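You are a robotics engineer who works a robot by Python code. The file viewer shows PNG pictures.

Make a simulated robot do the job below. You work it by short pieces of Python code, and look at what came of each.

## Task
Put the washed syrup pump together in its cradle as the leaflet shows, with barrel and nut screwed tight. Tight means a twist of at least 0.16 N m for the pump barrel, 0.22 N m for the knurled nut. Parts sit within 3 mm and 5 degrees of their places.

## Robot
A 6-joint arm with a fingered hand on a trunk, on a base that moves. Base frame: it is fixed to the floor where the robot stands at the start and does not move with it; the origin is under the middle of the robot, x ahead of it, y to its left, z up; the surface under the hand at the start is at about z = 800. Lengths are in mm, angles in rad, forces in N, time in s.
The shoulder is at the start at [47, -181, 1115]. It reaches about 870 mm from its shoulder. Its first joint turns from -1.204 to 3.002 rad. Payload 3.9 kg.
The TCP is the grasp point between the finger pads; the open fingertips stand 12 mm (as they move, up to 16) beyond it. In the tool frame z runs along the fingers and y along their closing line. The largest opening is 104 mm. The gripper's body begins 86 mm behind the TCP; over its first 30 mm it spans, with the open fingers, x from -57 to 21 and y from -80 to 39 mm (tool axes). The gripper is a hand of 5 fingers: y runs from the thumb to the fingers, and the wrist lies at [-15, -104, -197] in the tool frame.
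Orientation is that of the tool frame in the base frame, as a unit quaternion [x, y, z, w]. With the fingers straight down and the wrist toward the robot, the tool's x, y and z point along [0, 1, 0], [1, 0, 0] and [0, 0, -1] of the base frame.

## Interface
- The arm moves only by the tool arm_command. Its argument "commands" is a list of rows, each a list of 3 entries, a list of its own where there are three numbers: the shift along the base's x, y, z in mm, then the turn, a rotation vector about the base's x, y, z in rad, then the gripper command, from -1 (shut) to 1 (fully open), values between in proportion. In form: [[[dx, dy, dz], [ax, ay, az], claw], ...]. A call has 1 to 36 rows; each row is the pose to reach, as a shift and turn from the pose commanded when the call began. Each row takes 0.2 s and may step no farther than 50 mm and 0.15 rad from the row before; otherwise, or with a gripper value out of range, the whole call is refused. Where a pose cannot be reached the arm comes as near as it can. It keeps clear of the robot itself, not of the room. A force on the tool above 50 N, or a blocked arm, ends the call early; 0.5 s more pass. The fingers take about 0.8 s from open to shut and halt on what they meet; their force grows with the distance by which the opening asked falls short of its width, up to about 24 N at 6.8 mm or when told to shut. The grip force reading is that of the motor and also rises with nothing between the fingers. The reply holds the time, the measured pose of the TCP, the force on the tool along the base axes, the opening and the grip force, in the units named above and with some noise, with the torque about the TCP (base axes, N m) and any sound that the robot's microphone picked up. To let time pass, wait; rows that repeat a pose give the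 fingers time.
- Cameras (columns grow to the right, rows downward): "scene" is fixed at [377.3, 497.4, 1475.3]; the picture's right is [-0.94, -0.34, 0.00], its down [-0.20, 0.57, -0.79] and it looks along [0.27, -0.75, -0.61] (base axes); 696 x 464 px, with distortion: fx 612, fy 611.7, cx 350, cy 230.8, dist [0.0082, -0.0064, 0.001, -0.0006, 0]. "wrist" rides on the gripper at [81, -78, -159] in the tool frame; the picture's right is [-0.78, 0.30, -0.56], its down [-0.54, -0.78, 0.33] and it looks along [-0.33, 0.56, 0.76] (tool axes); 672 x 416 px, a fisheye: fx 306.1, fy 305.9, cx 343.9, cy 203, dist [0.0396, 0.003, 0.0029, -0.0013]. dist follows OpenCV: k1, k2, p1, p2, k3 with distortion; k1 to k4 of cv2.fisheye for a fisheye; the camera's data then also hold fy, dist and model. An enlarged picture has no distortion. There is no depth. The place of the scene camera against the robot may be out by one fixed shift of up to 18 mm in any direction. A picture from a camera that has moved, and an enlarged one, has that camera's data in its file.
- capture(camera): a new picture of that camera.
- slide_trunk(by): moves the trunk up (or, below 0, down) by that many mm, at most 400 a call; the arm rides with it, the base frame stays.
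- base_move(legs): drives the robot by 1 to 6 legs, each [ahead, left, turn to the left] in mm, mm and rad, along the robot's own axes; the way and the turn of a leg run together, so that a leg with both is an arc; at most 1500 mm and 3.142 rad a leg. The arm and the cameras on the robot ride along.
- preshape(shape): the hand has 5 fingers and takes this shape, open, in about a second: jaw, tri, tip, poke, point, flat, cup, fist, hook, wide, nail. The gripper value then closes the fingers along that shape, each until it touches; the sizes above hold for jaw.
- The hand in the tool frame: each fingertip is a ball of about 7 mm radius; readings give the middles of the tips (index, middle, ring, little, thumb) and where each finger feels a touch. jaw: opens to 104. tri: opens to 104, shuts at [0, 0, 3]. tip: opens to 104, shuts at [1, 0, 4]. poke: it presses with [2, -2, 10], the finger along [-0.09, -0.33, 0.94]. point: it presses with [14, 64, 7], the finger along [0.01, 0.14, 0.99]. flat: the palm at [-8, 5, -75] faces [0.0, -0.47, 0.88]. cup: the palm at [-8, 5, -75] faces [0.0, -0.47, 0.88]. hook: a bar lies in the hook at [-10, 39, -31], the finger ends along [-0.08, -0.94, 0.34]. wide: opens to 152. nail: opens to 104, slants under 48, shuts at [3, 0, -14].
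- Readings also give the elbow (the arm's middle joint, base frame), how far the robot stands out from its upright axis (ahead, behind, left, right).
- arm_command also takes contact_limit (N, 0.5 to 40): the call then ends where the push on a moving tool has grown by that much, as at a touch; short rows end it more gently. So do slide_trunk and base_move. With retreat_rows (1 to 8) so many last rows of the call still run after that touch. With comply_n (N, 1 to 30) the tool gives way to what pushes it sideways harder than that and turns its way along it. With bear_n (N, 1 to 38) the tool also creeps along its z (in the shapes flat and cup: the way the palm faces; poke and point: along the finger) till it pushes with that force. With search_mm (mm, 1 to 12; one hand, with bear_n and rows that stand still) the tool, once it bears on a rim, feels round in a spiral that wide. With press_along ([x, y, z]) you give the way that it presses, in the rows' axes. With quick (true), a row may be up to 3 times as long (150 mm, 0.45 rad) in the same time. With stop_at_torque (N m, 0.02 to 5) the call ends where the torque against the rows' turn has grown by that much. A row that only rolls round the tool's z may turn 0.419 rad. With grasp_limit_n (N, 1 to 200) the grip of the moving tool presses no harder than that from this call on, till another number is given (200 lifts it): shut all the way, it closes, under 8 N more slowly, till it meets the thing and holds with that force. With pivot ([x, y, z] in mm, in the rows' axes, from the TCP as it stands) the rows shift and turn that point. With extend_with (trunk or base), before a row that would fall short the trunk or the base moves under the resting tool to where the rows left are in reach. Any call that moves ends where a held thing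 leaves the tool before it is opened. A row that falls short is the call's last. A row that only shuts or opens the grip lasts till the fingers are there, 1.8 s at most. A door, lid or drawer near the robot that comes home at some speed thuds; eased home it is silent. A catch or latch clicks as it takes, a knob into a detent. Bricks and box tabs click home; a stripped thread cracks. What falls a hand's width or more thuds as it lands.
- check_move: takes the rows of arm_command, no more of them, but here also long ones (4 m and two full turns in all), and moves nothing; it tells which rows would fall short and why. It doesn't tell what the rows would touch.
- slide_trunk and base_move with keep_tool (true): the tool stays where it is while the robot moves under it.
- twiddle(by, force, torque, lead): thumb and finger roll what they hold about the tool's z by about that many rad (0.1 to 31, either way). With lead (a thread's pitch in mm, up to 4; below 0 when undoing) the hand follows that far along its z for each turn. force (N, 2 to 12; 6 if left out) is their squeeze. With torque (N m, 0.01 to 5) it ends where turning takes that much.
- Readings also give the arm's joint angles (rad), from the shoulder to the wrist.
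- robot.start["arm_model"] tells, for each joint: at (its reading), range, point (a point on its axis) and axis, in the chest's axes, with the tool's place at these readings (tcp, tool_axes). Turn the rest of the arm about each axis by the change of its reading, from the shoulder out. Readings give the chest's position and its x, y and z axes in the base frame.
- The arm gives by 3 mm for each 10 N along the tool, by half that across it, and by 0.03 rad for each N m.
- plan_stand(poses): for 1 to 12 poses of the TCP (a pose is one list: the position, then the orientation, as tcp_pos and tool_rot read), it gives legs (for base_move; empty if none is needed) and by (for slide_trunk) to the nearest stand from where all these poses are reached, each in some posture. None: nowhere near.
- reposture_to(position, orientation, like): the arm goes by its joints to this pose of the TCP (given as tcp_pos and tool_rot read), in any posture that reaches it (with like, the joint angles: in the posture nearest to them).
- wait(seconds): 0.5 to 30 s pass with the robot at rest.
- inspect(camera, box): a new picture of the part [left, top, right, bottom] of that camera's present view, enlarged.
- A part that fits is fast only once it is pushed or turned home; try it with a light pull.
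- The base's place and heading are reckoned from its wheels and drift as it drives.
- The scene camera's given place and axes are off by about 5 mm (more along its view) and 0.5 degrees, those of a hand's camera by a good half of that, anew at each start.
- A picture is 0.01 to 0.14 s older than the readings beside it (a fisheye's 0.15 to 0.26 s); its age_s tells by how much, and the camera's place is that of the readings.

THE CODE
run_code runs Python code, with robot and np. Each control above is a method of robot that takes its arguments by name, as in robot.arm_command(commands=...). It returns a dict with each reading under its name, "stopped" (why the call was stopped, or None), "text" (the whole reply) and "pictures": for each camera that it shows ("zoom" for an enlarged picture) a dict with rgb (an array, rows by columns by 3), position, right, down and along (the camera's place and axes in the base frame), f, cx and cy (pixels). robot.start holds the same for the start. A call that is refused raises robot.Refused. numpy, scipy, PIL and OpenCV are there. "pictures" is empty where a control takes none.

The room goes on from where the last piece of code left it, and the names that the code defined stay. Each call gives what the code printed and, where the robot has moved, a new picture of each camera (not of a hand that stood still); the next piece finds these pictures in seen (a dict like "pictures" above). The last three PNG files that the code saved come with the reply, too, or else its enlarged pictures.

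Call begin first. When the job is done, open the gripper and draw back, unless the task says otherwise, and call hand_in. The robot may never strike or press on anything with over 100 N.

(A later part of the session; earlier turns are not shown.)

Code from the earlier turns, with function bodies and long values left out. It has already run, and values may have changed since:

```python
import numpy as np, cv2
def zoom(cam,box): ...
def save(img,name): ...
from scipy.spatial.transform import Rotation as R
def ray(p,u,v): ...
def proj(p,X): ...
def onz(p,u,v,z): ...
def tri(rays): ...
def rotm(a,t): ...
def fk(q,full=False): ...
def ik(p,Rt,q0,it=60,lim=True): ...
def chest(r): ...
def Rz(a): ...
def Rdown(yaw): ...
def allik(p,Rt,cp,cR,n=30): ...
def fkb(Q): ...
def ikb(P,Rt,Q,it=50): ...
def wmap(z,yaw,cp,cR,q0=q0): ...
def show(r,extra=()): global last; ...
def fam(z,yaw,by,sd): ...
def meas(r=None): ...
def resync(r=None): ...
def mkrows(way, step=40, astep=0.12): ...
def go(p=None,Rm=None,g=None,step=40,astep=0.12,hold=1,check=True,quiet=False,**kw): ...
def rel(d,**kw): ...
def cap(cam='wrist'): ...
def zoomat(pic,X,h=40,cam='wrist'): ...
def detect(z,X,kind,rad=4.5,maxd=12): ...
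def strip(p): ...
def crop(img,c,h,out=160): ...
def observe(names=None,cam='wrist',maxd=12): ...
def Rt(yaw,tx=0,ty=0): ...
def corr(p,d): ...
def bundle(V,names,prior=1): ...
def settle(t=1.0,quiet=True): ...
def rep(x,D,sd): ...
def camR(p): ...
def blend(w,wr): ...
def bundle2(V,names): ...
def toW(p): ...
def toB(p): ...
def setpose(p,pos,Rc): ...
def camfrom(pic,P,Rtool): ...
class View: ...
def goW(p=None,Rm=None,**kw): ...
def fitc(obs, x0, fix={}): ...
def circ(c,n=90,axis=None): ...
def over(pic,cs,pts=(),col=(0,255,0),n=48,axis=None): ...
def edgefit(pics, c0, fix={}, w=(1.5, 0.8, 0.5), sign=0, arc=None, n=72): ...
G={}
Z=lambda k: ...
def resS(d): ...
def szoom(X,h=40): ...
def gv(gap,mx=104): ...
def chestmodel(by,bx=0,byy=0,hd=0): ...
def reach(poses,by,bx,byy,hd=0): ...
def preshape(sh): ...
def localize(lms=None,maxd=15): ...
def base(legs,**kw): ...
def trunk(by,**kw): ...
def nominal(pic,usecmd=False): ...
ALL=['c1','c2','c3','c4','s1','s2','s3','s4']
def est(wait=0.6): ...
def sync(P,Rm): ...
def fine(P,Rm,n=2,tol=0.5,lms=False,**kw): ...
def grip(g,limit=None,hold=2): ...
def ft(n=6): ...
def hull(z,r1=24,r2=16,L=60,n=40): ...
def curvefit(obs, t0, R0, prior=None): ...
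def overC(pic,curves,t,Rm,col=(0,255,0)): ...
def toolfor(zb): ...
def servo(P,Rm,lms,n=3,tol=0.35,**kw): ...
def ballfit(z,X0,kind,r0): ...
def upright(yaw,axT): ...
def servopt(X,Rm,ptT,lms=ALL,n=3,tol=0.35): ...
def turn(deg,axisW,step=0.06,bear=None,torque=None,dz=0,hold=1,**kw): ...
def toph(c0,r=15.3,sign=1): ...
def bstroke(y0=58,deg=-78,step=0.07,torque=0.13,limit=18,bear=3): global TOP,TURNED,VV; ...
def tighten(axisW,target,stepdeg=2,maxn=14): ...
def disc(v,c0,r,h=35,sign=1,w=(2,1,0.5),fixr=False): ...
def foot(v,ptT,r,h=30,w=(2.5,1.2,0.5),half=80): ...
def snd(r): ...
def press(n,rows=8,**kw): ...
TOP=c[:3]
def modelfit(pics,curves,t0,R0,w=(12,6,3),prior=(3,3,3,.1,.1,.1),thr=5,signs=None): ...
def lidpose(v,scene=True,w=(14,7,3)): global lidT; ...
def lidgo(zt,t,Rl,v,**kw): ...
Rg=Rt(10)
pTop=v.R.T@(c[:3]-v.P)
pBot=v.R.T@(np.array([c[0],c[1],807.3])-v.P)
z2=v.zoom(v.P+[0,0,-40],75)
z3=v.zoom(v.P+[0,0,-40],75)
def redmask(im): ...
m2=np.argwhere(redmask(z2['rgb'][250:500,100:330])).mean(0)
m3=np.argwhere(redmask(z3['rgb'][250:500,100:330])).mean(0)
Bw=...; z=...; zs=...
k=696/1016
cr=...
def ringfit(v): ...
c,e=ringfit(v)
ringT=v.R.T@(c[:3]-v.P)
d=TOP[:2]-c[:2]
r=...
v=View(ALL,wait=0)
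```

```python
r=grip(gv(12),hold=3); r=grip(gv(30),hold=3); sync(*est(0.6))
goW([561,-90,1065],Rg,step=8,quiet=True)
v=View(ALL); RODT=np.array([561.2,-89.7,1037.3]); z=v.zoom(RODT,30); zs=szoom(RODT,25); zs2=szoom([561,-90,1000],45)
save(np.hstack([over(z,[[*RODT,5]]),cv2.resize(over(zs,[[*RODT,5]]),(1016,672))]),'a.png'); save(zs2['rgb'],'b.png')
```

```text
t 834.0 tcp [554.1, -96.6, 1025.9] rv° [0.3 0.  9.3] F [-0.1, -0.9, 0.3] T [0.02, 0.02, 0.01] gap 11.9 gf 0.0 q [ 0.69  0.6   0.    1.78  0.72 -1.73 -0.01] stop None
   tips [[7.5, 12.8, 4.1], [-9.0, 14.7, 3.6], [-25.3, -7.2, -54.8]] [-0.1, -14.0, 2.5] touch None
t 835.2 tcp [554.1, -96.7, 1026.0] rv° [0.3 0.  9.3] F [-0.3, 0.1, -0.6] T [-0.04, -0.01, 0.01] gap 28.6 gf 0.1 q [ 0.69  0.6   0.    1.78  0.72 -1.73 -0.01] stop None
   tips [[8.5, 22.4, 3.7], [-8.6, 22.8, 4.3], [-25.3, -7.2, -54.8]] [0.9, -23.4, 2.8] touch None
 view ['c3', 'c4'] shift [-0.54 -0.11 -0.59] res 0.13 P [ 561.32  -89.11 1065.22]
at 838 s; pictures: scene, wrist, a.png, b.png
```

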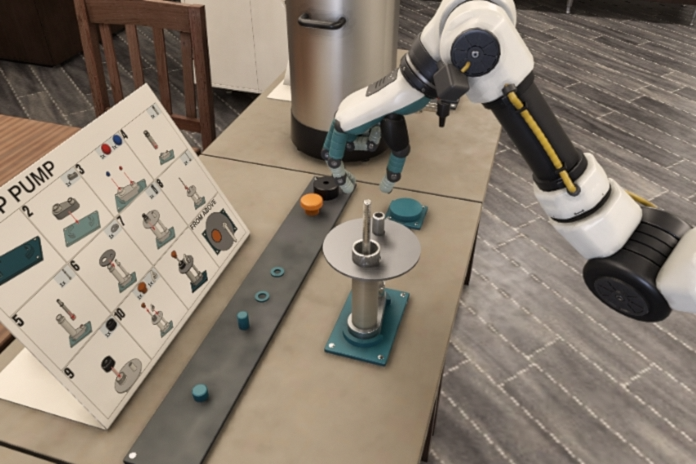

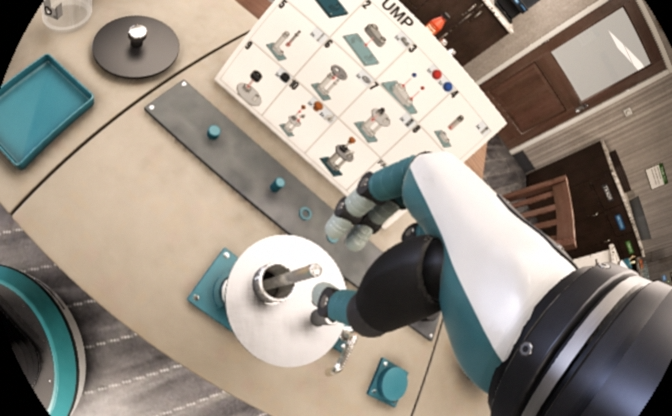

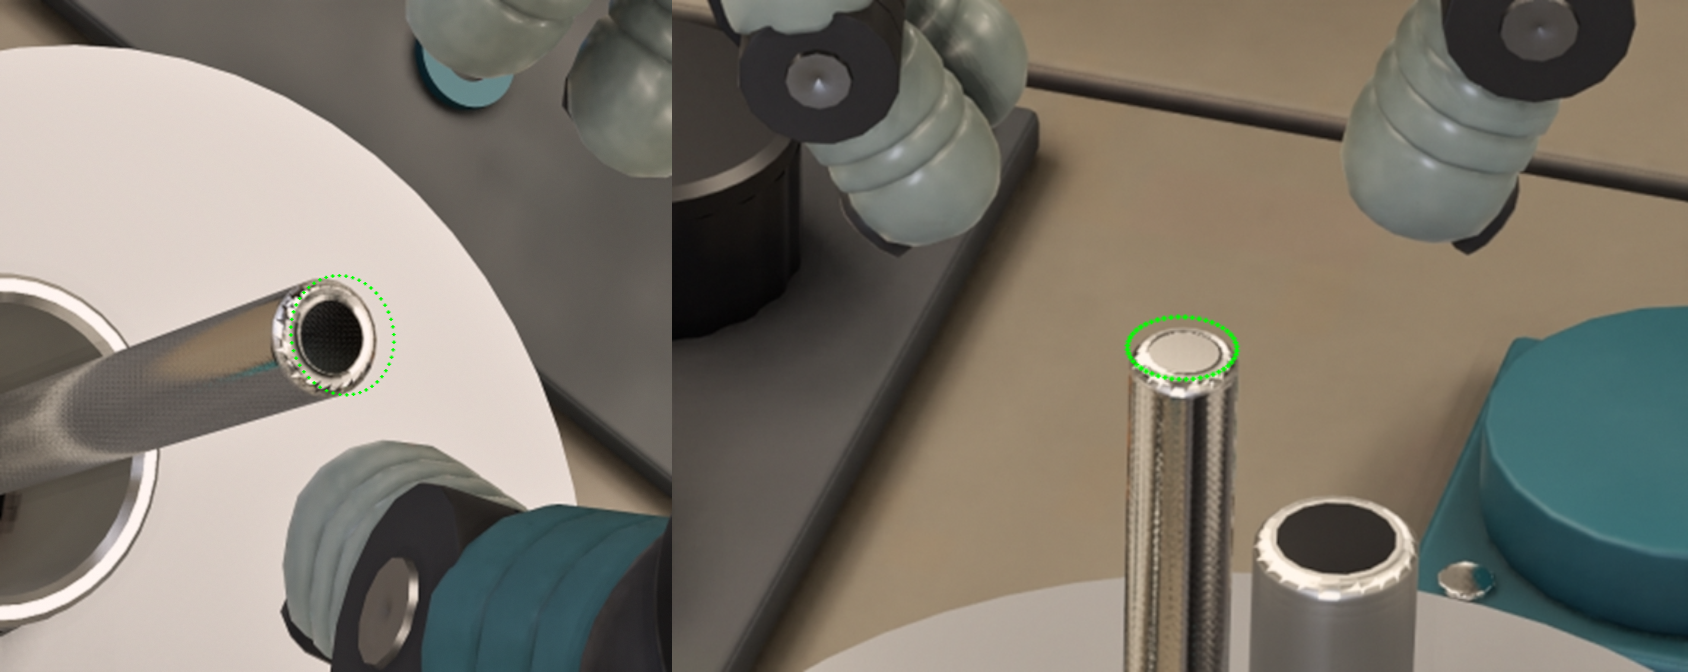

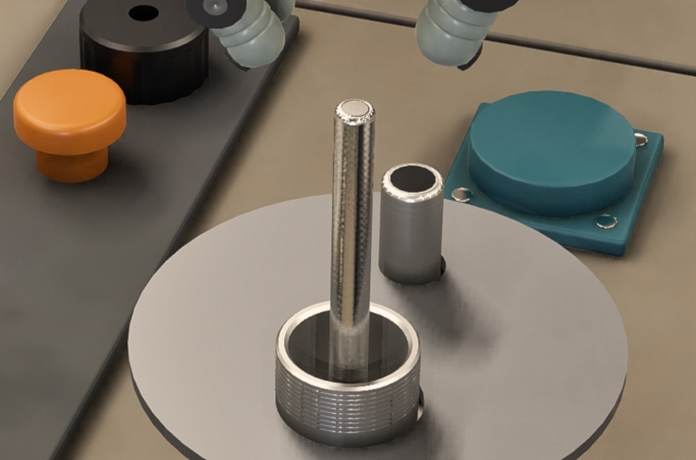

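```python
r=settle(0.5,False)
a=robot.capture(camera='scene'); b=robot.capture(camera='wrist')
save(a['pictures']['scene']['rgb'],'a.png'); save(b['pictures']['wrist']['rgb'],'b.png')
z=szoom([742,-372,820],70); save(z['rgb'],'c.png')
print({k:v for k,v in r.items() if k not in('text','pictures')})
```

```text
t 838.8 tcp [558.4, -94.7, 1065.5] rv° [-0.1  0.1  9.4] F [-1.4, 0.7, -0.2] T [-0.01, 0.0, 0.01] gap 28.6 gf 0.1 q [ 0.79  0.58  0.    1.76  0.71 -1.83 -0.01] stop None
{'stopped': None, 'clock': 838.8, 'tcp_pos': [558.4, -94.7, 1065.5], 'tool_rot': [0.647, 0.763, -0.001, 0.0], 'contact_force': [-1.4, 0.7, -0.2], 'mean force': [-0.14, -0.27, -0.12], 'torque': [-0.01, 0.0, 0.01], 'finger_gap': 28.6, 'gripper_force': 0.1, 'shape': 'tri', 'fingertips': [[8.5, 22.4, 3.7], [-8.6, 22.8, 4.3], [-25.3, -7.2, -54.8], [-37.0, -8.8, -62.3], [0.9, -23.4, 2.8]], 'joint angles': [0.794, 0.581, 0.0, 1.763, 0.71, -1.829, -0.012], 'elbow': [239.9, -72.0, 1043.8], 'trunk travel left (down, up)': [-329.0, 129.0], 'robot x, y, heading': [15.2, 291.9, -0.02], 'stands out': [612.0, 313.0, 284.0, 454.0], 'chest position': [-2.4, 290.6, 1224.3], 'chest axes': [[0.9988, -0.0184, -0.0465], [0.0186, 0.9998, 0.0033], [0.0464, -0.0041, 0.9989]]}
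at 839 s; pictures: scene, wrist, a.png, b.png, c.png
```

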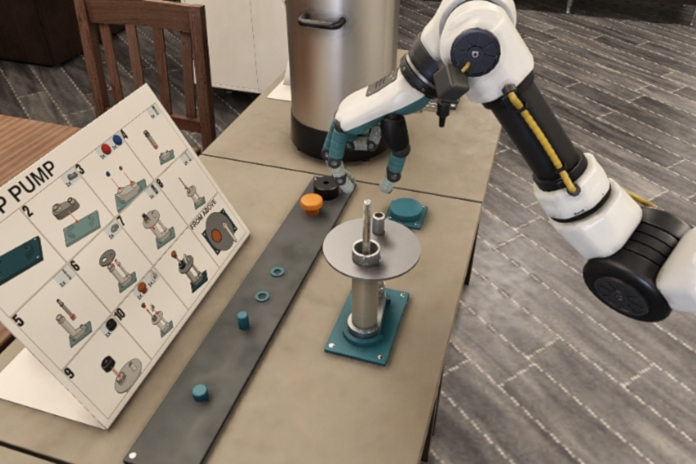

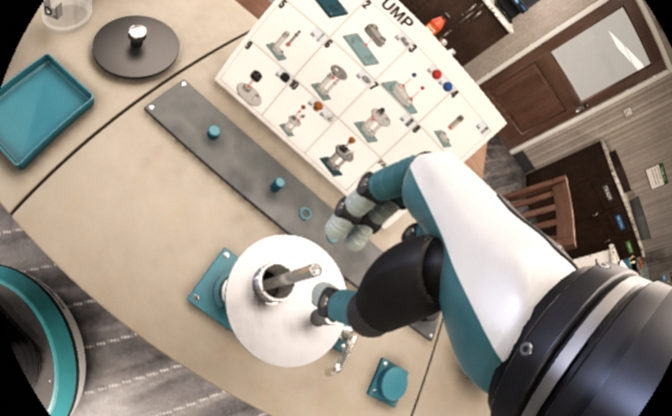

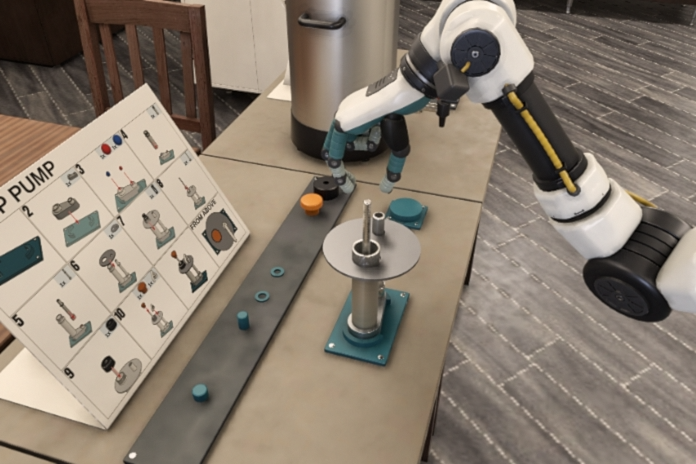

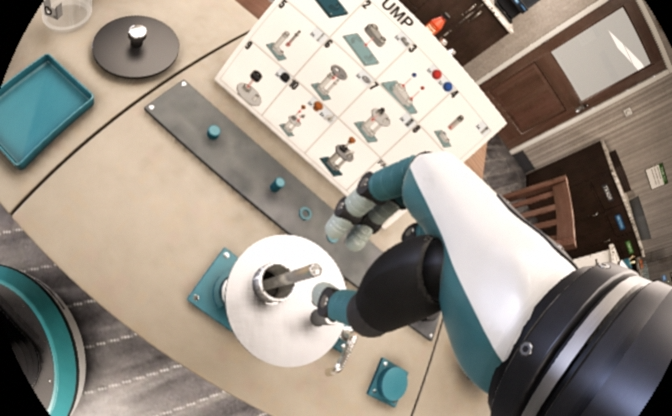

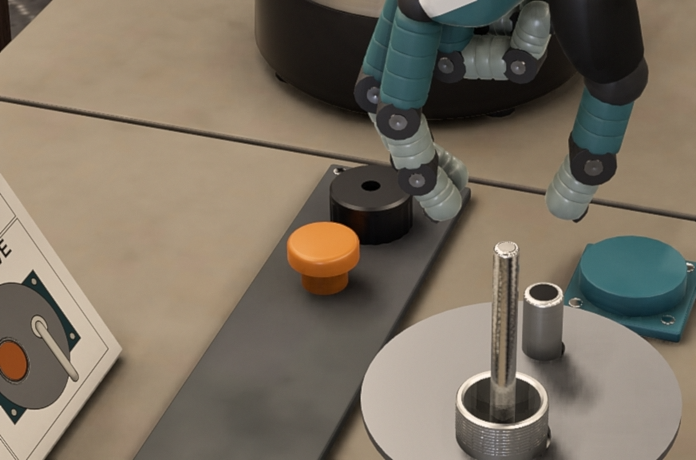

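```python
a=robot.inspect(camera='scene',box=[60,300,200,410]); save(a['pictures']['zoom']['rgb'],'a.png')
a=robot.inspect(camera='scene',box=[150,190,260,300]); save(a['pictures']['zoom']['rgb'],'b.png')
a=robot.inspect(camera='wrist',box=[220,50,400,200]); save(a['pictures']['zoom']['rgb'],'c.png')
```

```text
at 839 s; pictures: a.png, b.png, c.png
```

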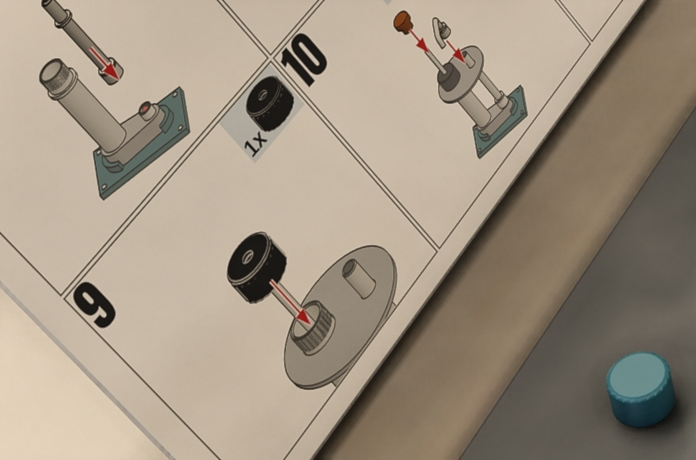

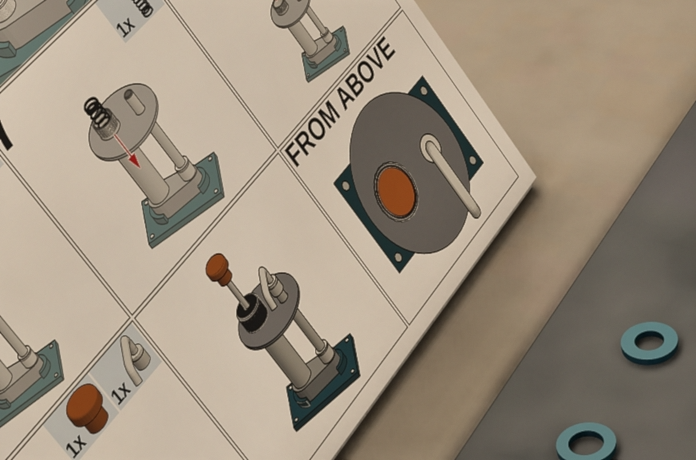

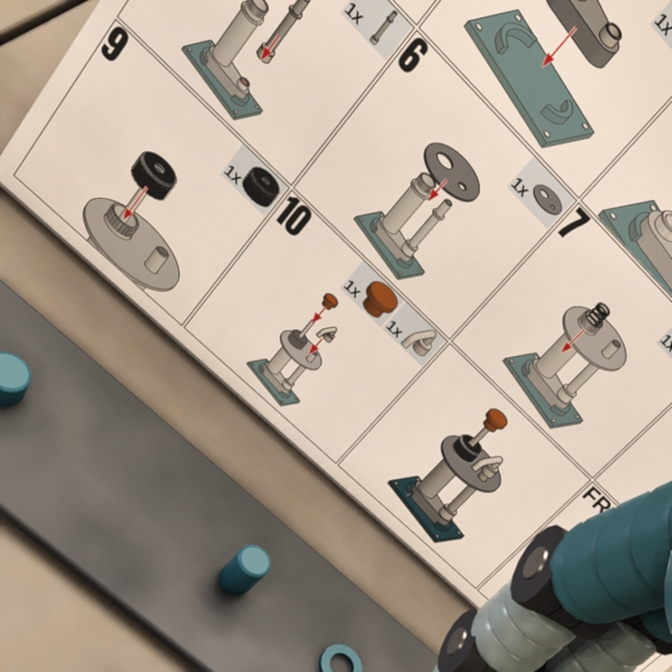

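```python
VV=View(ALL,wait=0.5)
print(VV.P)
zs=szoom(RODT[:3],20); zw=VV.zoom(RODT[:3],20)
save(over(zs,[[*RODT[:3],4.0]]),'a.png'); save(over(zw,[[*RODT[:3],4.0]]),'b.png')
c,q=toph(TOP); print(c,q)
N=G['nuthole']
for (bx,byy) in [(16,109),(30,40),(40,0),(60,20)]:
    print(bx,byy)
    reach([([742,-404.5,h],Rt(y)) for y in (0,20) for h in (825,900)]+[([742,-404.5,1070],Rt(10)),([561,-89,1070],Rt(10))],103,bx,byy)
```

```text
view ['c3', 'c4'] shift [-0.48 -0.09 -0.55] res 0.17 P [ 561.33  -89.16 1065.26]
[ 561.33  -89.16 1065.26]
[560.66 -88.28 964.81  15.3 ] (110, np.float64(0.14))
16 109
   [ 742. -404.  825.] e 0.293 [ 1.    0.39  0.    0.6   0.46 -1.03 -0.45] elbow [ 309. -199. 1077.] wrist [ 576. -358. 1042.]
   [ 742. -404.  900.] e 0.238 [ 1.12  0.41  0.    0.6   0.43 -1.14 -0.45] elbow [ 322. -205. 1109.] wrist [ 589. -369. 1107.]
   [ 742. -404.  825.] e 0.427 [ 1.03  0.42  0.    0.6   0.67 -1.23 -0.88] elbow [ 309. -208. 1085.] wrist [ 575. -371. 1047.]
   [ 742. -404.  900.] e 0.371 [ 1.14  0.44  0.    0.6   0.63 -1.33 -0.87] elbow [ 321. -213. 1116.] wrist [ 586. -381. 1110.]
   [ 742. -404. 1070.] e 0.259 [ 1.37  0.44  0.    0.64  0.44 -1.47 -0.62] elbow [ 339. -213. 1185.] wrist [ 591. -381. 1263.]
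   [ 561  -89 1070] e 0.046 [ 0.82 -0.04  0.    1.91  0.07 -2.01 -0.1 ] elbow [ 294.  -58. 1012.] wrist [ 461. -122. 1267.]
30 40
   [ 742. -404.  825.] e 0.125 [ 1.    0.33  0.    0.6   0.38 -0.97 -0.35] elbow [ 328. -248. 1071.] wrist [ 603. -393. 1034.]
   [ 742. -404.  900.] e 0.062 [ 1.12  0.35  0.    0.6   0.36 -1.09 -0.34] elbow [ 343. -254. 1105.] wrist [ 617. -403. 1101.]
   [ 742. -404.  825.] e 0.223 [ 1.02  0.37  0.    0.6   0.61 -1.14 -0.78] elbow [ 328. -260. 1080.] wrist [ 601. -411. 1038.]
   [ 742. -404.  900.] e 0.162 [ 1.14  0.38  0.    0.6   0.58 -1.25 -0.75] elbow [ 341. -266. 1112.] wrist [ 614. -421. 1105.]
   [ 742. -404. 1070.] e 0.074 [ 1.7   0.37  0.    0.03  0.32 -1.15 -0.63] elbow [ 361. -260. 1283.] wrist [ 626. -423. 1266.]
   [ 561  -89 1070] e 0.024 [ 0.81 -0.32  0.    1.91 -0.23 -2.01 -0.2 ] elbow [ 294.  -39. 1020.] wrist [ 461. -122. 1267.]
40 0
   [ 742. -404.  825.] e 0.047 [ 1.29  0.28  0.    0.03  0.36 -0.69 -0.45] elbow [ 376. -272. 1154.] wrist [ 625. -412. 1026.]
   [ 742. -404.  900.] e 0.000 [ 1.13  0.3   0.    0.58  0.32 -1.05 -0.29] elbow [ 358. -280. 1105.] wrist [ 638. -420. 1097.]
   [ 742. -404.  825.] e 0.120 [ 1.02  0.33  0.    0.6   0.58 -1.1  -0.73] elbow [ 341. -289. 1076.] wrist [ 618. -430. 1033.]
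   [ 742. -404.  900.] e 0.060 [ 1.43  0.34  0.    0.03  0.54 -0.98 -0.89] elbow [ 378. -291. 1200.] wrist [ 634. -442. 1101.]
   [ 742. -404. 1070.] e 0.000 [ 1.4   0.34  0.    0.61  0.36 -1.4  -0.44] elbow [ 376. -291. 1190.] wrist [ 642. -437. 1267.]
   [ 561  -89 1070] e 0.141 [ 0.79 -0.4   0.    1.9  -0.4  -1.98 -0.26] elbow [ 293.  -53. 1023.] wrist [ 462. -141. 1265.]
60 20
   [ 742. -404.  825.] e 0.003 [ 1.13  0.33  0.    0.33  0.41 -0.83 -0.42] elbow [ 376. -268. 1106.] wrist [ 637. -419. 1022.]
   [ 742. -404.  900.] e 0.000 [ 1.03  0.35  0.    0.75  0.37 -1.13 -0.28] elbow [ 360. -276. 1080.] wrist [ 638. -420. 1097.]
   [ 742. -404.  825.] e 0.098 [ 1.29  0.36  0.    0.06  0.64 -0.91 -0.98] elbow [ 388. -279. 1159.] wrist [ 629. -435. 1030.]
   [ 742. -404.  900.] e 0.030 [ 1.26  0.39  0.    0.35  0.59 -1.12 -0.82] elbow [ 382. -287. 1149.] wrist [ 645. -451. 1098.]
   [ 742. -404. 1070.] e 0.000 [ 1.32  0.39  0.    0.77  0.42 -1.48 -0.43] elbow [ 386. -288. 1166.] wrist [ 642. -437. 1267.]
   [ 561  -89 1070] e 0.095 [ 0.76 -0.4   0.    1.99 -0.38 -2.01 -0.28] elbow [ 308.  -33. 1017.] wrist [ 461. -131. 1267.]
at 839 s; pictures: scene, wrist, a.png, b.png
```

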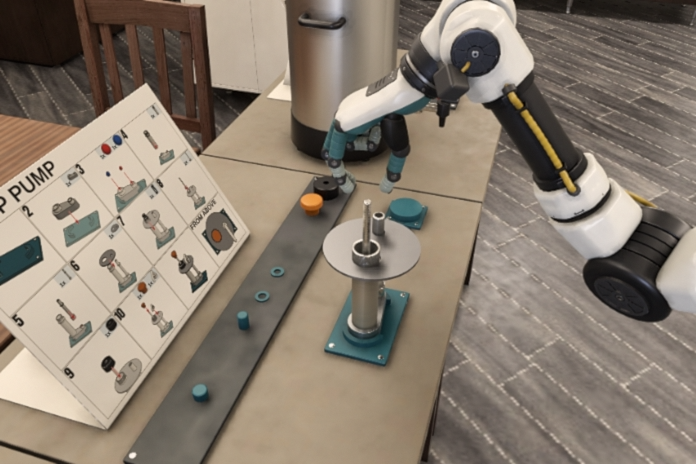

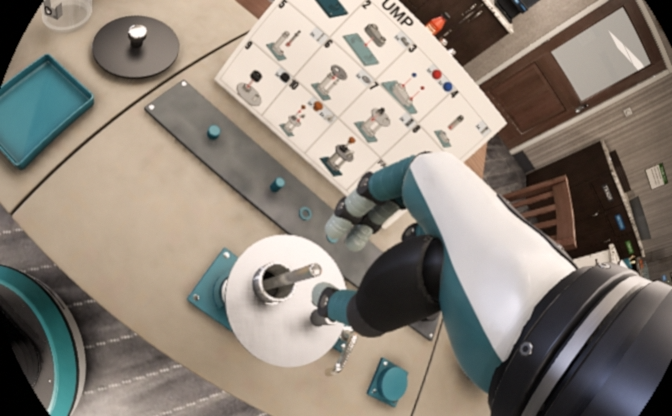

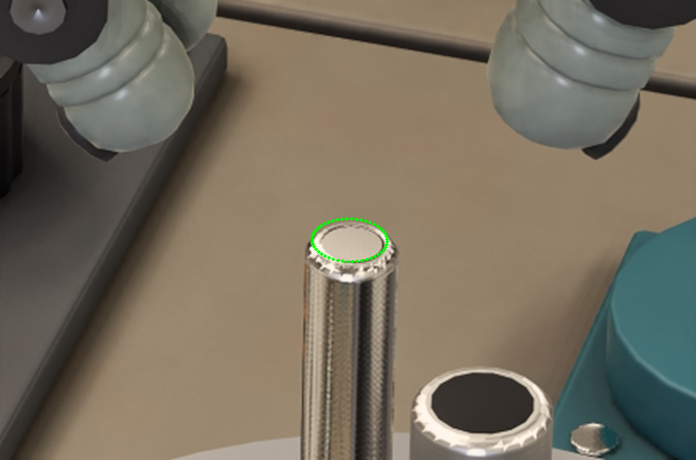

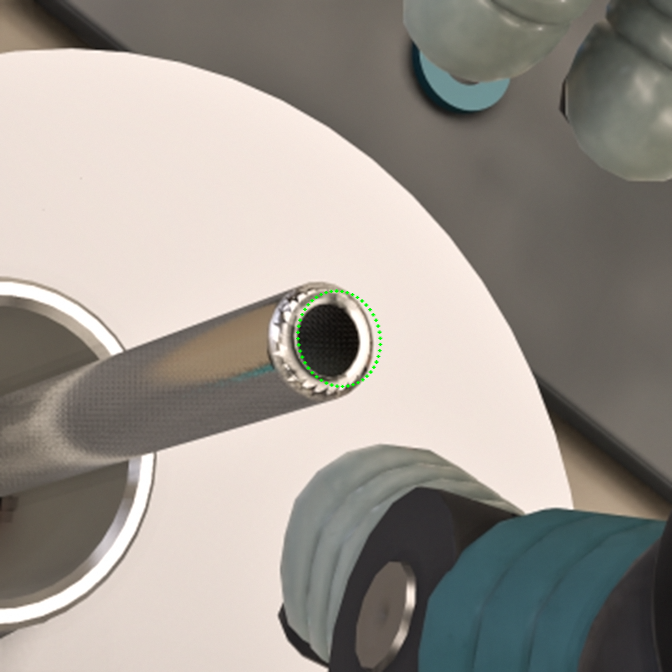

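```python
o1,d1=ray(zs,353,243); o2,d2=ray(zw,330,340)
print(tri([(zs,353,243),(zw,330,340)]) if True else None)
for (bx,byy) in [(50,-20),(50,-50),(30,-70)]:
    print(bx,byy)
    reach([([742,-404.5,h],Rt(y)) for y in (0,) for h in (825,900,1070)]+[([746,-340,825],Rt(0)),([640,-380,1070],Rt(0))],103,bx,byy)
print(robot.plan_stand(poses=[[*toB([742,-404.5,825]),*R.from_matrix(Rt(0)).as_quat()]])['text'])
```

```text
Traceback (most recent call last):
  File "code116", line 2, in <module>
    print(tri([(zs,353,243),(zw,330,340)]) if True else None)
          ~~~^^^^^^^^^^^^^^^^^^^^^^^^^^^^^
  File "code8", line 36, in tri
    for o,d in rays:
        ^^^
ValueError: too many values to unpack (expected 2)
at 839 s; pictures: none, as the robot has not moved
```

```python
print(tri([ray(zs,353,243),ray(zw,330,340)]))
for (bx,byy) in [(50,-20),(50,-50),(30,-70)]:
    print(bx,byy)
    reach([([742,-404.5,h],Rt(y)) for y in (0,) for h in (825,900,1070)]+[([746,-340,825],Rt(0)),([640,-380,1070],Rt(0))],103,bx,byy)
print(robot.plan_stand(poses=[[*map(float,toB([742,-404.5,825])),*map(float,R.from_matrix(Rt(0)).as_quat())]])['text'])
```

```text
(array([ 560.51,  -89.06, 1037.41]), [0.0, 0.0])
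50 -20
   [ 742. -404.  825.] e 0.000 [ 1.04  0.26  0.    0.5   0.32 -0.89 -0.3 ] elbow [ 360. -288. 1080.] wrist [ 638. -420. 1022.]
   [ 742. -404.  900.] e 0.000 [ 1.01  0.28  0.    0.81  0.3  -1.15 -0.21] elbow [ 353. -294. 1070.] wrist [ 638. -420. 1097.]
   [ 742. -404. 1070.] e 0.000 [ 1.24  0.3   0.    0.92  0.26 -1.49 -0.18] elbow [ 380. -299. 1139.] wrist [ 638. -420. 1267.]
   [ 746 -340  825] e 0.000 [ 0.93  0.16  0.    0.72  0.19 -0.97 -0.15] elbow [ 347. -255. 1044.] wrist [ 642. -355. 1022.]
   [ 640 -380 1070] e 0.000 [ 0.89  0.39  0.    1.63  0.4  -1.82  0.02] elbow [ 323. -329. 1047.] wrist [ 536. -395. 1267.]
50 -50
   [ 742. -404.  825.] e 0.000 [ 0.96  0.22  0.    0.66  0.26 -0.95 -0.21] elbow [ 350. -303. 1054.] wrist [ 638. -420. 1022.]
   [ 742. -404.  900.] e 0.000 [ 0.96  0.24  0.    0.9   0.25 -1.19 -0.16] elbow [ 349. -309. 1055.] wrist [ 638. -420. 1097.]
   [ 742. -404. 1070.] e 0.000 [ 1.2   0.25  0.    1.    0.22 -1.53 -0.13] elbow [ 381. -313. 1126.] wrist [ 638. -420. 1267.]
   [ 746 -340  825] e 0.000 [ 0.9   0.11  0.    0.78  0.13 -1.   -0.09] elbow [ 343. -268. 1034.] wrist [ 642. -355. 1022.]
   [ 640 -380 1070] e 0.000 [ 0.89  0.31  0.    1.66  0.32 -1.85  0.03] elbow [ 330. -333. 1040.] wrist [ 536. -395. 1267.]
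30 -70
   [ 742. -404.  825.] e 0.000 [ 1.12  0.17  0.    0.36  0.22 -0.81 -0.23] elbow [ 356. -309. 1099.] wrist [ 638. -420. 1022.]
   [ 742. -404.  900.] e 0.000 [ 1.05  0.19  0.    0.74  0.2  -1.11 -0.15] elbow [ 345. -313. 1077.] wrist [ 638. -420. 1097.]
   [ 742. -404. 1070.] e 0.000 [ 1.27  0.2   0.    0.87  0.17 -1.46 -0.13] elbow [ 370. -316. 1145.] wrist [ 638. -420. 1267.]
   [ 746 -340  825] e 0.000 [ 1.01  0.07  0.    0.57  0.09 -0.89 -0.07] elbow [ 344. -275. 1065.] wrist [ 642. -355. 1022.]
   [ 640 -380 1070] e 0.000 [ 0.93  0.23  0.    1.58  0.23 -1.82  0.  ] elbow [ 324. -328. 1048.] wrist [ 536. -395. 1267.]
legs: [[150.0, -225.0, 0.0]]
by: -200.0
at 839 s; pictures: scene, wrist
```

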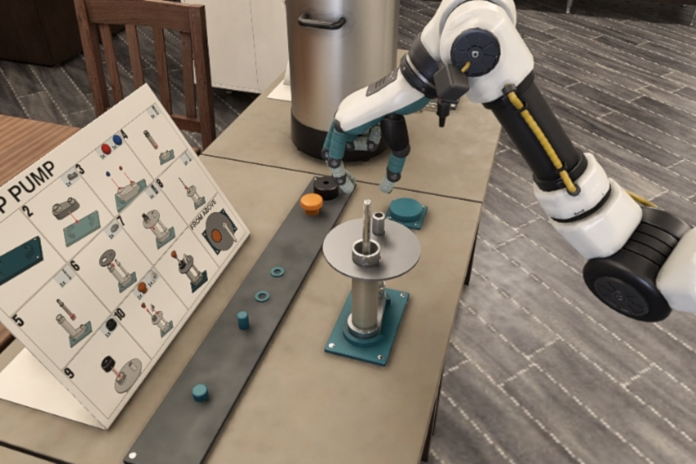

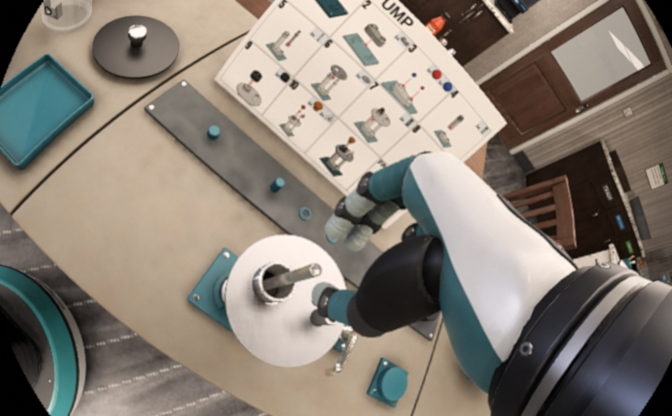

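```python
RODT=np.array([560.5,-89.06,1037.4])
sync(VV.P,VV.R)
goW([575,-89,1080],Rt(5),g=gv(72),quiet=True)
base([[0,-200,0],[40,-120,0]])
v=localize(ALL)
```

```text
t 843.6 tcp [603.4, -416.1, 1078.8] rv° [-0.2  0.   4.1] F [0.4, 0.2, 0.5] T [-0.05, -0.02, -0.04] gap 73.1 gf 0.1 q [ 0.87  0.52  0.    1.71  0.58 -1.86  0.01] stop None ('robot x, y, heading', [49.1, -22.7, -0.021])
 localize with ['c1', 'c2', 's2', 's3']
 shift [1.78 4.42 0.71] turn° 0.04 res [-0.21  0.02  0.03 -0.11  0.15 -0.06  0.03  0.22] BT 0.83 [4.26 2.27 0.  ]
at 846 s; pictures: scene, wrist, 2196_zoom.png, 2197_zoom.png, 2198_zoom.png
```

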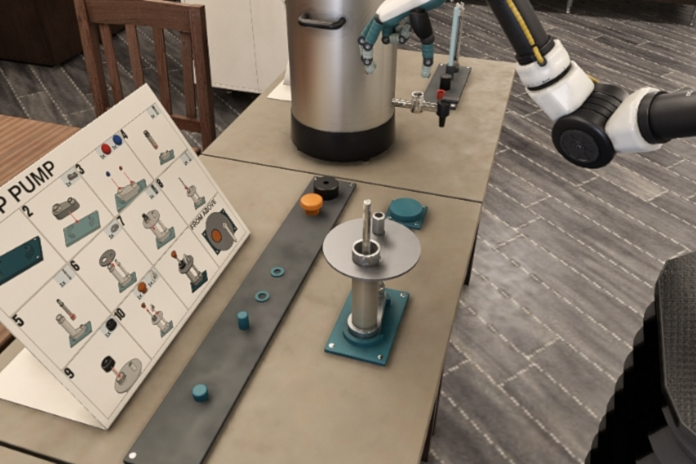

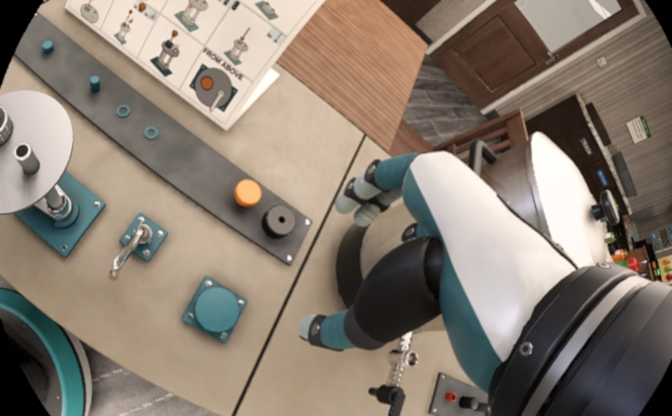

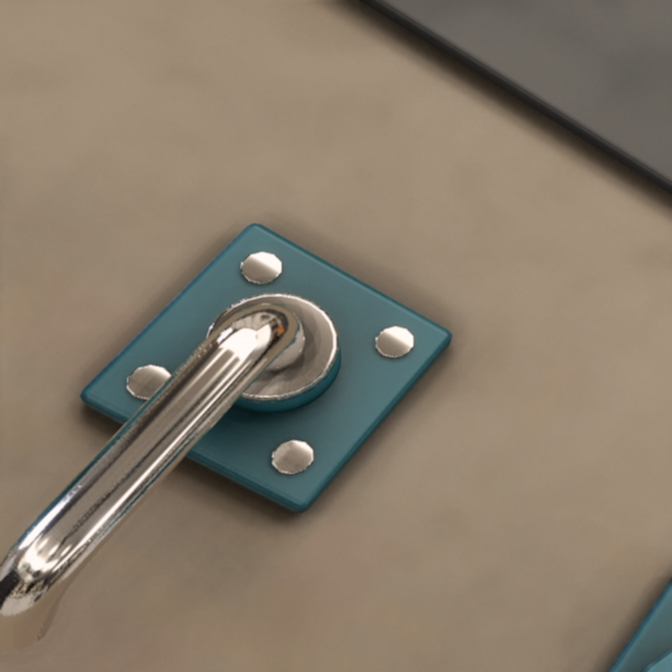

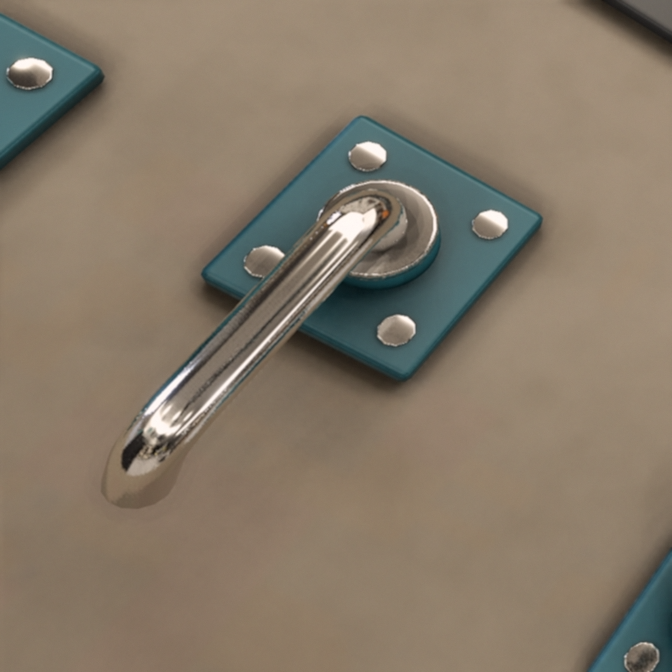

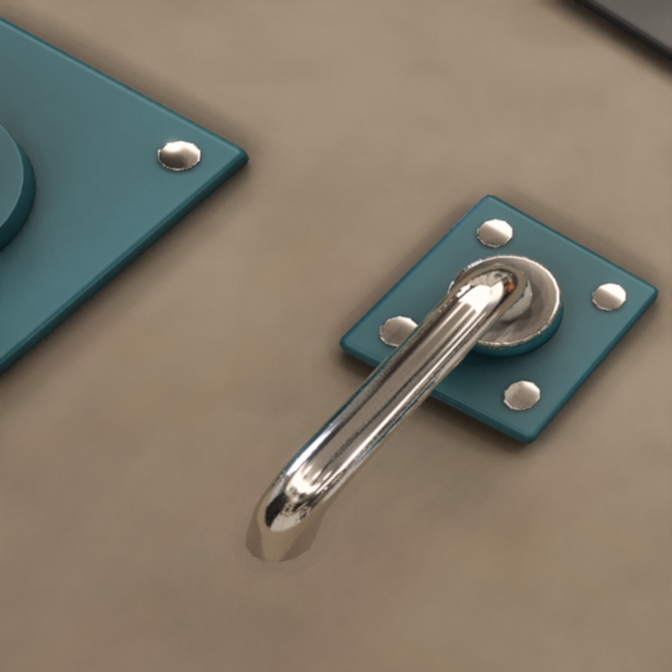

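```python
Pe,Re=est(0.5); sync(Pe,Re)
goW([700,-400,930],Rt(3),quiet=True)
goW([742,-404.5,865],Rt(3))
v=View(ALL,wait=0.8); print(v.P)
c,q,z=disc(v,G['nuthole'],5.6,h=40); print(c,q, 'tool',v.R.T@(c[:3]-v.P))
zs=szoom(c[:3],40)
c2,q2=edgefit([z,zs],c,sign=1,w=(1.2,0.6)); print(c2,q2)
save(over(z,[c,[*c[:3],22.5],[c[0],c[1],807,24]]),'a.png'); save(over(zs,[c,[*c[:3],22.5],[c[0],c[1],807,24]]),'b.png')
```

```text
t 849.4 tcp [731.7, -418.4, 868.1] rv° [0.2 0.1 2.1] F [0.5, 0.0, -0.2] T [-0.01, 0.0, 0.04] gap 73.1 gf 0.1 q [ 1.    0.28  0.    0.74  0.34 -1.09 -0.3 ] stop None
 view ['s1', 's2', 's3'] shift [0.39 0.25 2.69] res 0.55 P [ 741.93 -404.81  869.2 ]
[ 741.93 -404.81  869.2 ]
[ 743.76 -405.82  832.14    5.72] (72, np.float64(0.02)) tool [-1.21  1.8  37.05]
[ 744.24 -406.32  830.88    5.75] (107, np.float64(0.04))
at 850 s; pictures: scene, wrist, a.png, b.png
```

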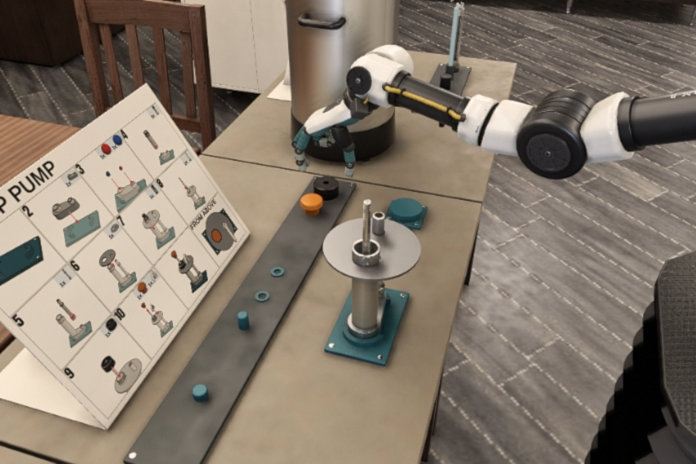

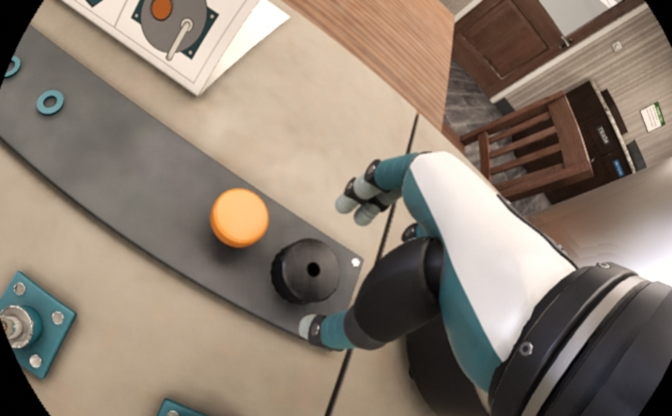

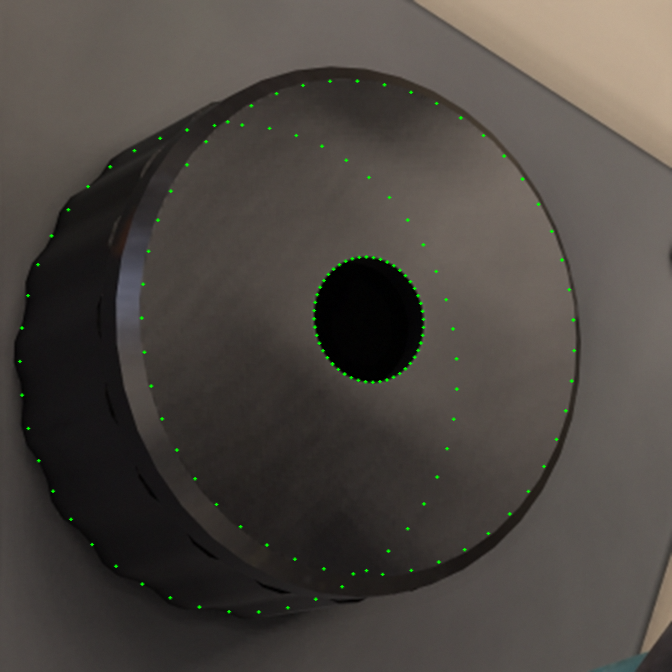

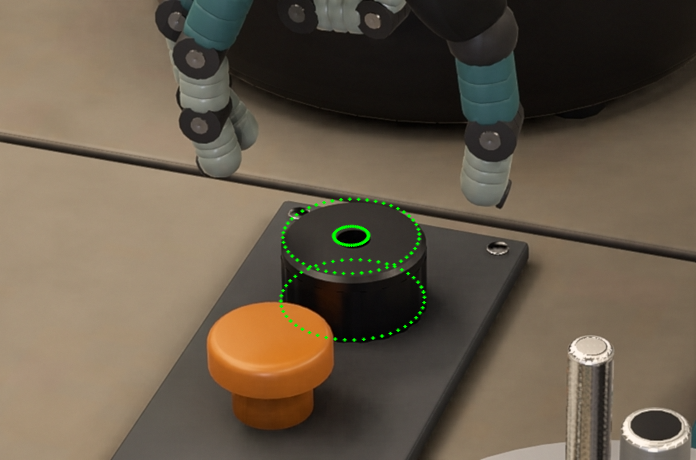

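```python
sync(v.P,v.R)
goW(v.P+[0.9,-1.5,-18],Rt(3),quiet=True)
goW(v.P+[0.9,-1.5,-41],Rt(3),step=3,contact_limit=4)
v=View([],wait=0.8); print(v.P)
for dz in (-3,-4,-5,-6,-7):
    c0=v.P+v.R@np.array([0.5,0.5,dz]); 
    c,q,z=disc(v,c0,5.6,h=45); print(dz,c,q,'tool',v.R.T@(c[:3]-v.P))
zs=szoom([743,-405,825],40)
save(z['rgb'],'a.png'); save(zs['rgb'],'b.png')
```

```text
t 853.8 tcp [733.1, -420.2, 825.8] rv° [-0.3 -0.2  2.1] F [0.1, 0.8, -0.5] T [-0.04, 0.01, -0.03] gap 73.1 gf 0.1 q [ 1.04  0.26  0.    0.53  0.35 -0.92 -0.36] stop None
[ 743.16 -406.9   825.14]
-3 [ 744.18 -407.29  828.14    5.79] (72, np.float64(0.01)) tool [-0.45  1.   -3.  ]
-4 [ 743.68 -406.72  829.14    5.74] (72, np.float64(0.03)) tool [ 0.13  0.53 -4.  ]
-5 [ 743.16 -406.21  830.14    5.71] (72, np.float64(0.01)) tool [ 0.66  0.04 -5.  ]
-6 [ 742.64 -405.72  831.14    5.67] (72, np.float64(0.02)) tool [ 1.18 -0.46 -6.  ]
-7 [ 742.12 -405.22  832.14    5.63] (72, np.float64(0.03)) tool [ 1.7  -0.94 -7.01]
at 855 s; pictures: scene, wrist, a.png, b.png
```

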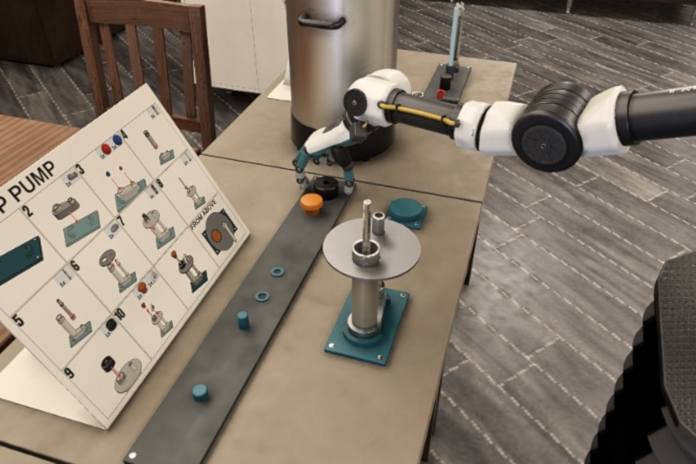

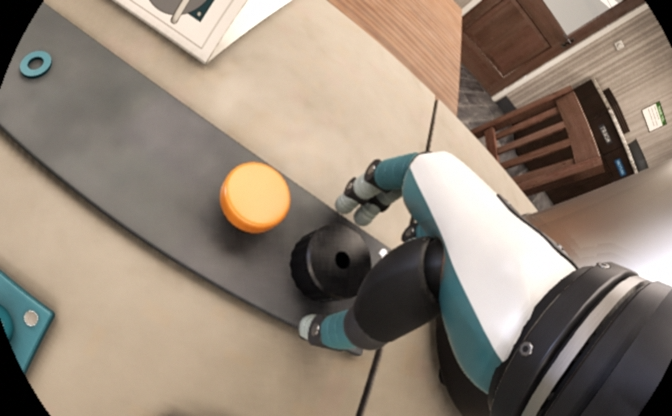

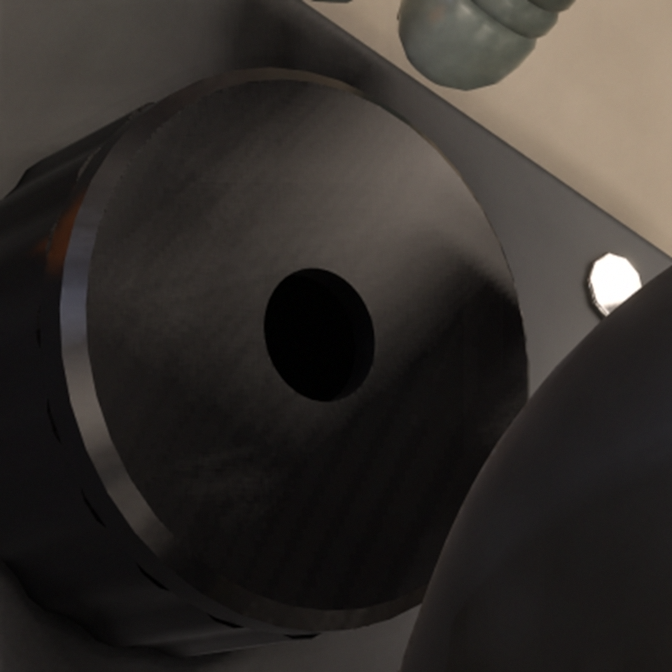

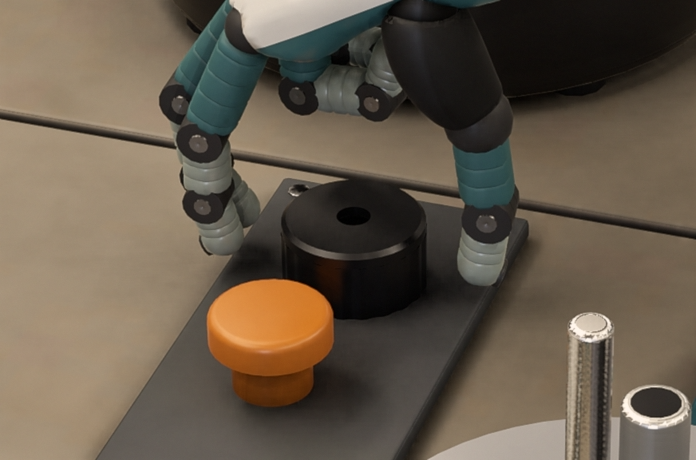

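```python
F0,T0=ft(3)
grip(-1,limit=14,hold=3)
F1,T1=ft(3)
v=View([],wait=0.5)
c,q,z=disc(v,v.P+v.R@np.array([0.5,0.5,-5]),5.7,h=50); print(c,q,'tool',v.R.T@(c[:3]-v.P))
zs=szoom([743,-405,825],40)
save(z['rgb'],'a.png'); save(zs['rgb'],'b.png')
```

```text
F [-0.2   0.13  0.43] [0.42 0.05 0.34] T [-13. -10.  -7.] [ 9. 16. 26.] gap 73.1
t 858.3 tcp [733.0, -420.2, 825.7] rv° [-0.3 -0.2  2.3] F [0.5, 0.5, 0.0] T [0.05, -0.02, -0.04] gap 37.1 gf 14.3 q [ 1.04  0.26  0.    0.53  0.35 -0.92 -0.36] stop None
   tips [[9.4, 25.0, 3.8], [-7.6, 24.1, 4.2], [-23.9, -7.8, -60.8]] [0.8, -30.6, 2.8] touch [[9.2, 20.0, 4.7], [-6.8, 19.1, 3.7], None, None, [0.5, -25.7, 2.9]]
 F [ 0.1  -0.03  0.23] [0.36 0.26 0.45] T [  0. -20.   3.] [16. 16. 12.] gap 36.6
[ 741.4  -405.66  830.23    5.71] (72, np.float64(0.02)) tool [ 1.28 -1.71 -5.  ]
at 860 s; pictures: scene, wrist, a.png, b.png
```

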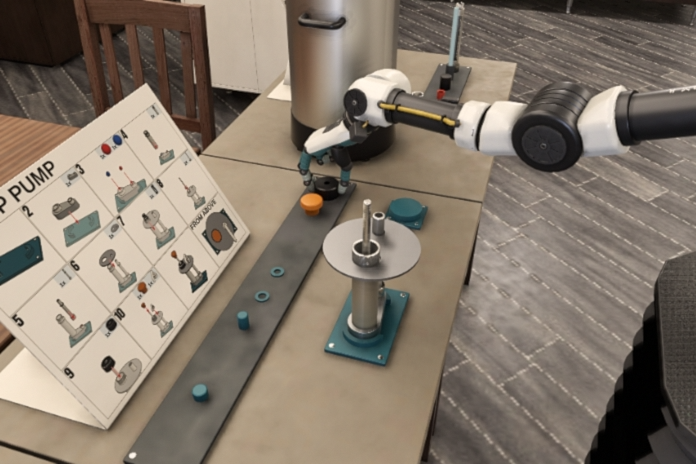

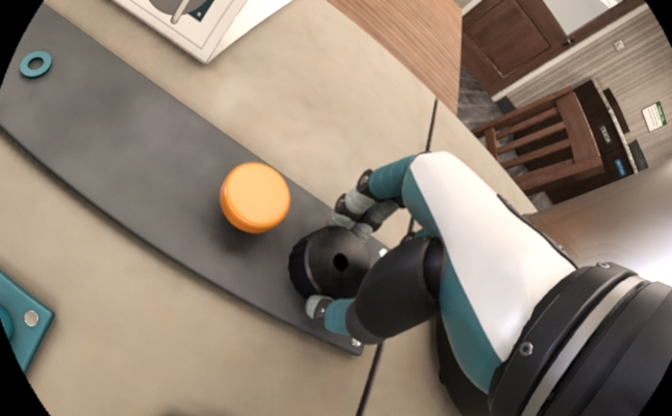

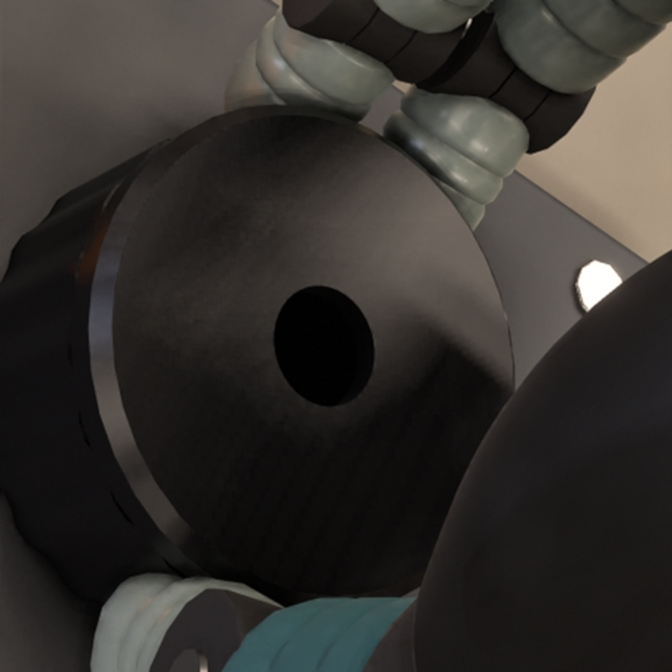

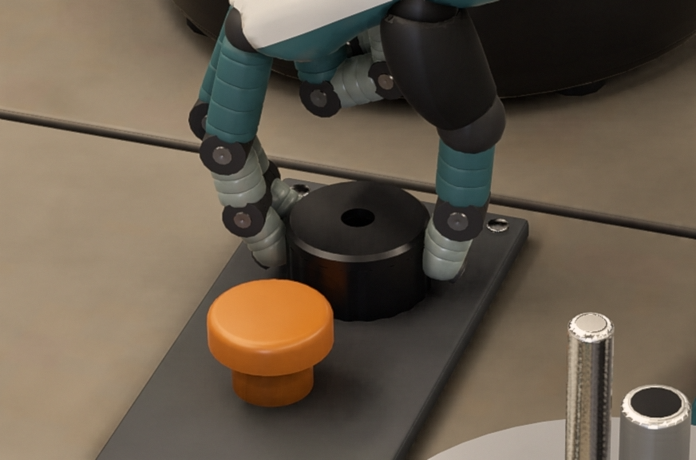

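```python
rel([0,0,40],step=5,contact_limit=10)
F2,T2=ft(3)
v=View([],wait=0.5)
c,q,z=disc(v,v.P+v.R@np.array([1.3,-1.7,-5]),5.7,h=50); print(c,q,'tool',v.R.T@(c[:3]-v.P))
zs=szoom([743,-405,850],50)
save(z['rgb'],'a.png'); save(zs['rgb'],'b.png'); print(last['fingertips'],last.get('touch'))
```

```text
t 862.3 tcp [731.7, -420.0, 864.4] rv° [-0.5 -0.2  2.1] F [-0.3, 0.3, -0.1] T [0.02, -0.01, 0.01] gap 36.8 gf 14.2 q [ 1.    0.27  0.    0.73  0.33 -1.08 -0.3 ] stop None
 F [ 0.5  -0.07 -0.1 ] [0.29 0.82 0.08] T [0. 0. 0.] [16. 14.  8.] gap 36.9
[ 741.38 -406.07  870.05    5.63] (39, np.float64(0.04)) tool [ 1.08 -1.63 -5.  ]
[[9.4, 25.0, 3.8], [-9.1, 22.8, 3.9], [-25.5, -3.8, -65.0], [-36.9, -4.6, -70.5], [0.4, -30.9, 3.4]] [[7.3, 19.7, 4.1], [-6.5, 19.5, 4.1], None, None, [1.6, -26.5, 2.8]]
at 864 s; pictures: scene, wrist, a.png, b.png
```

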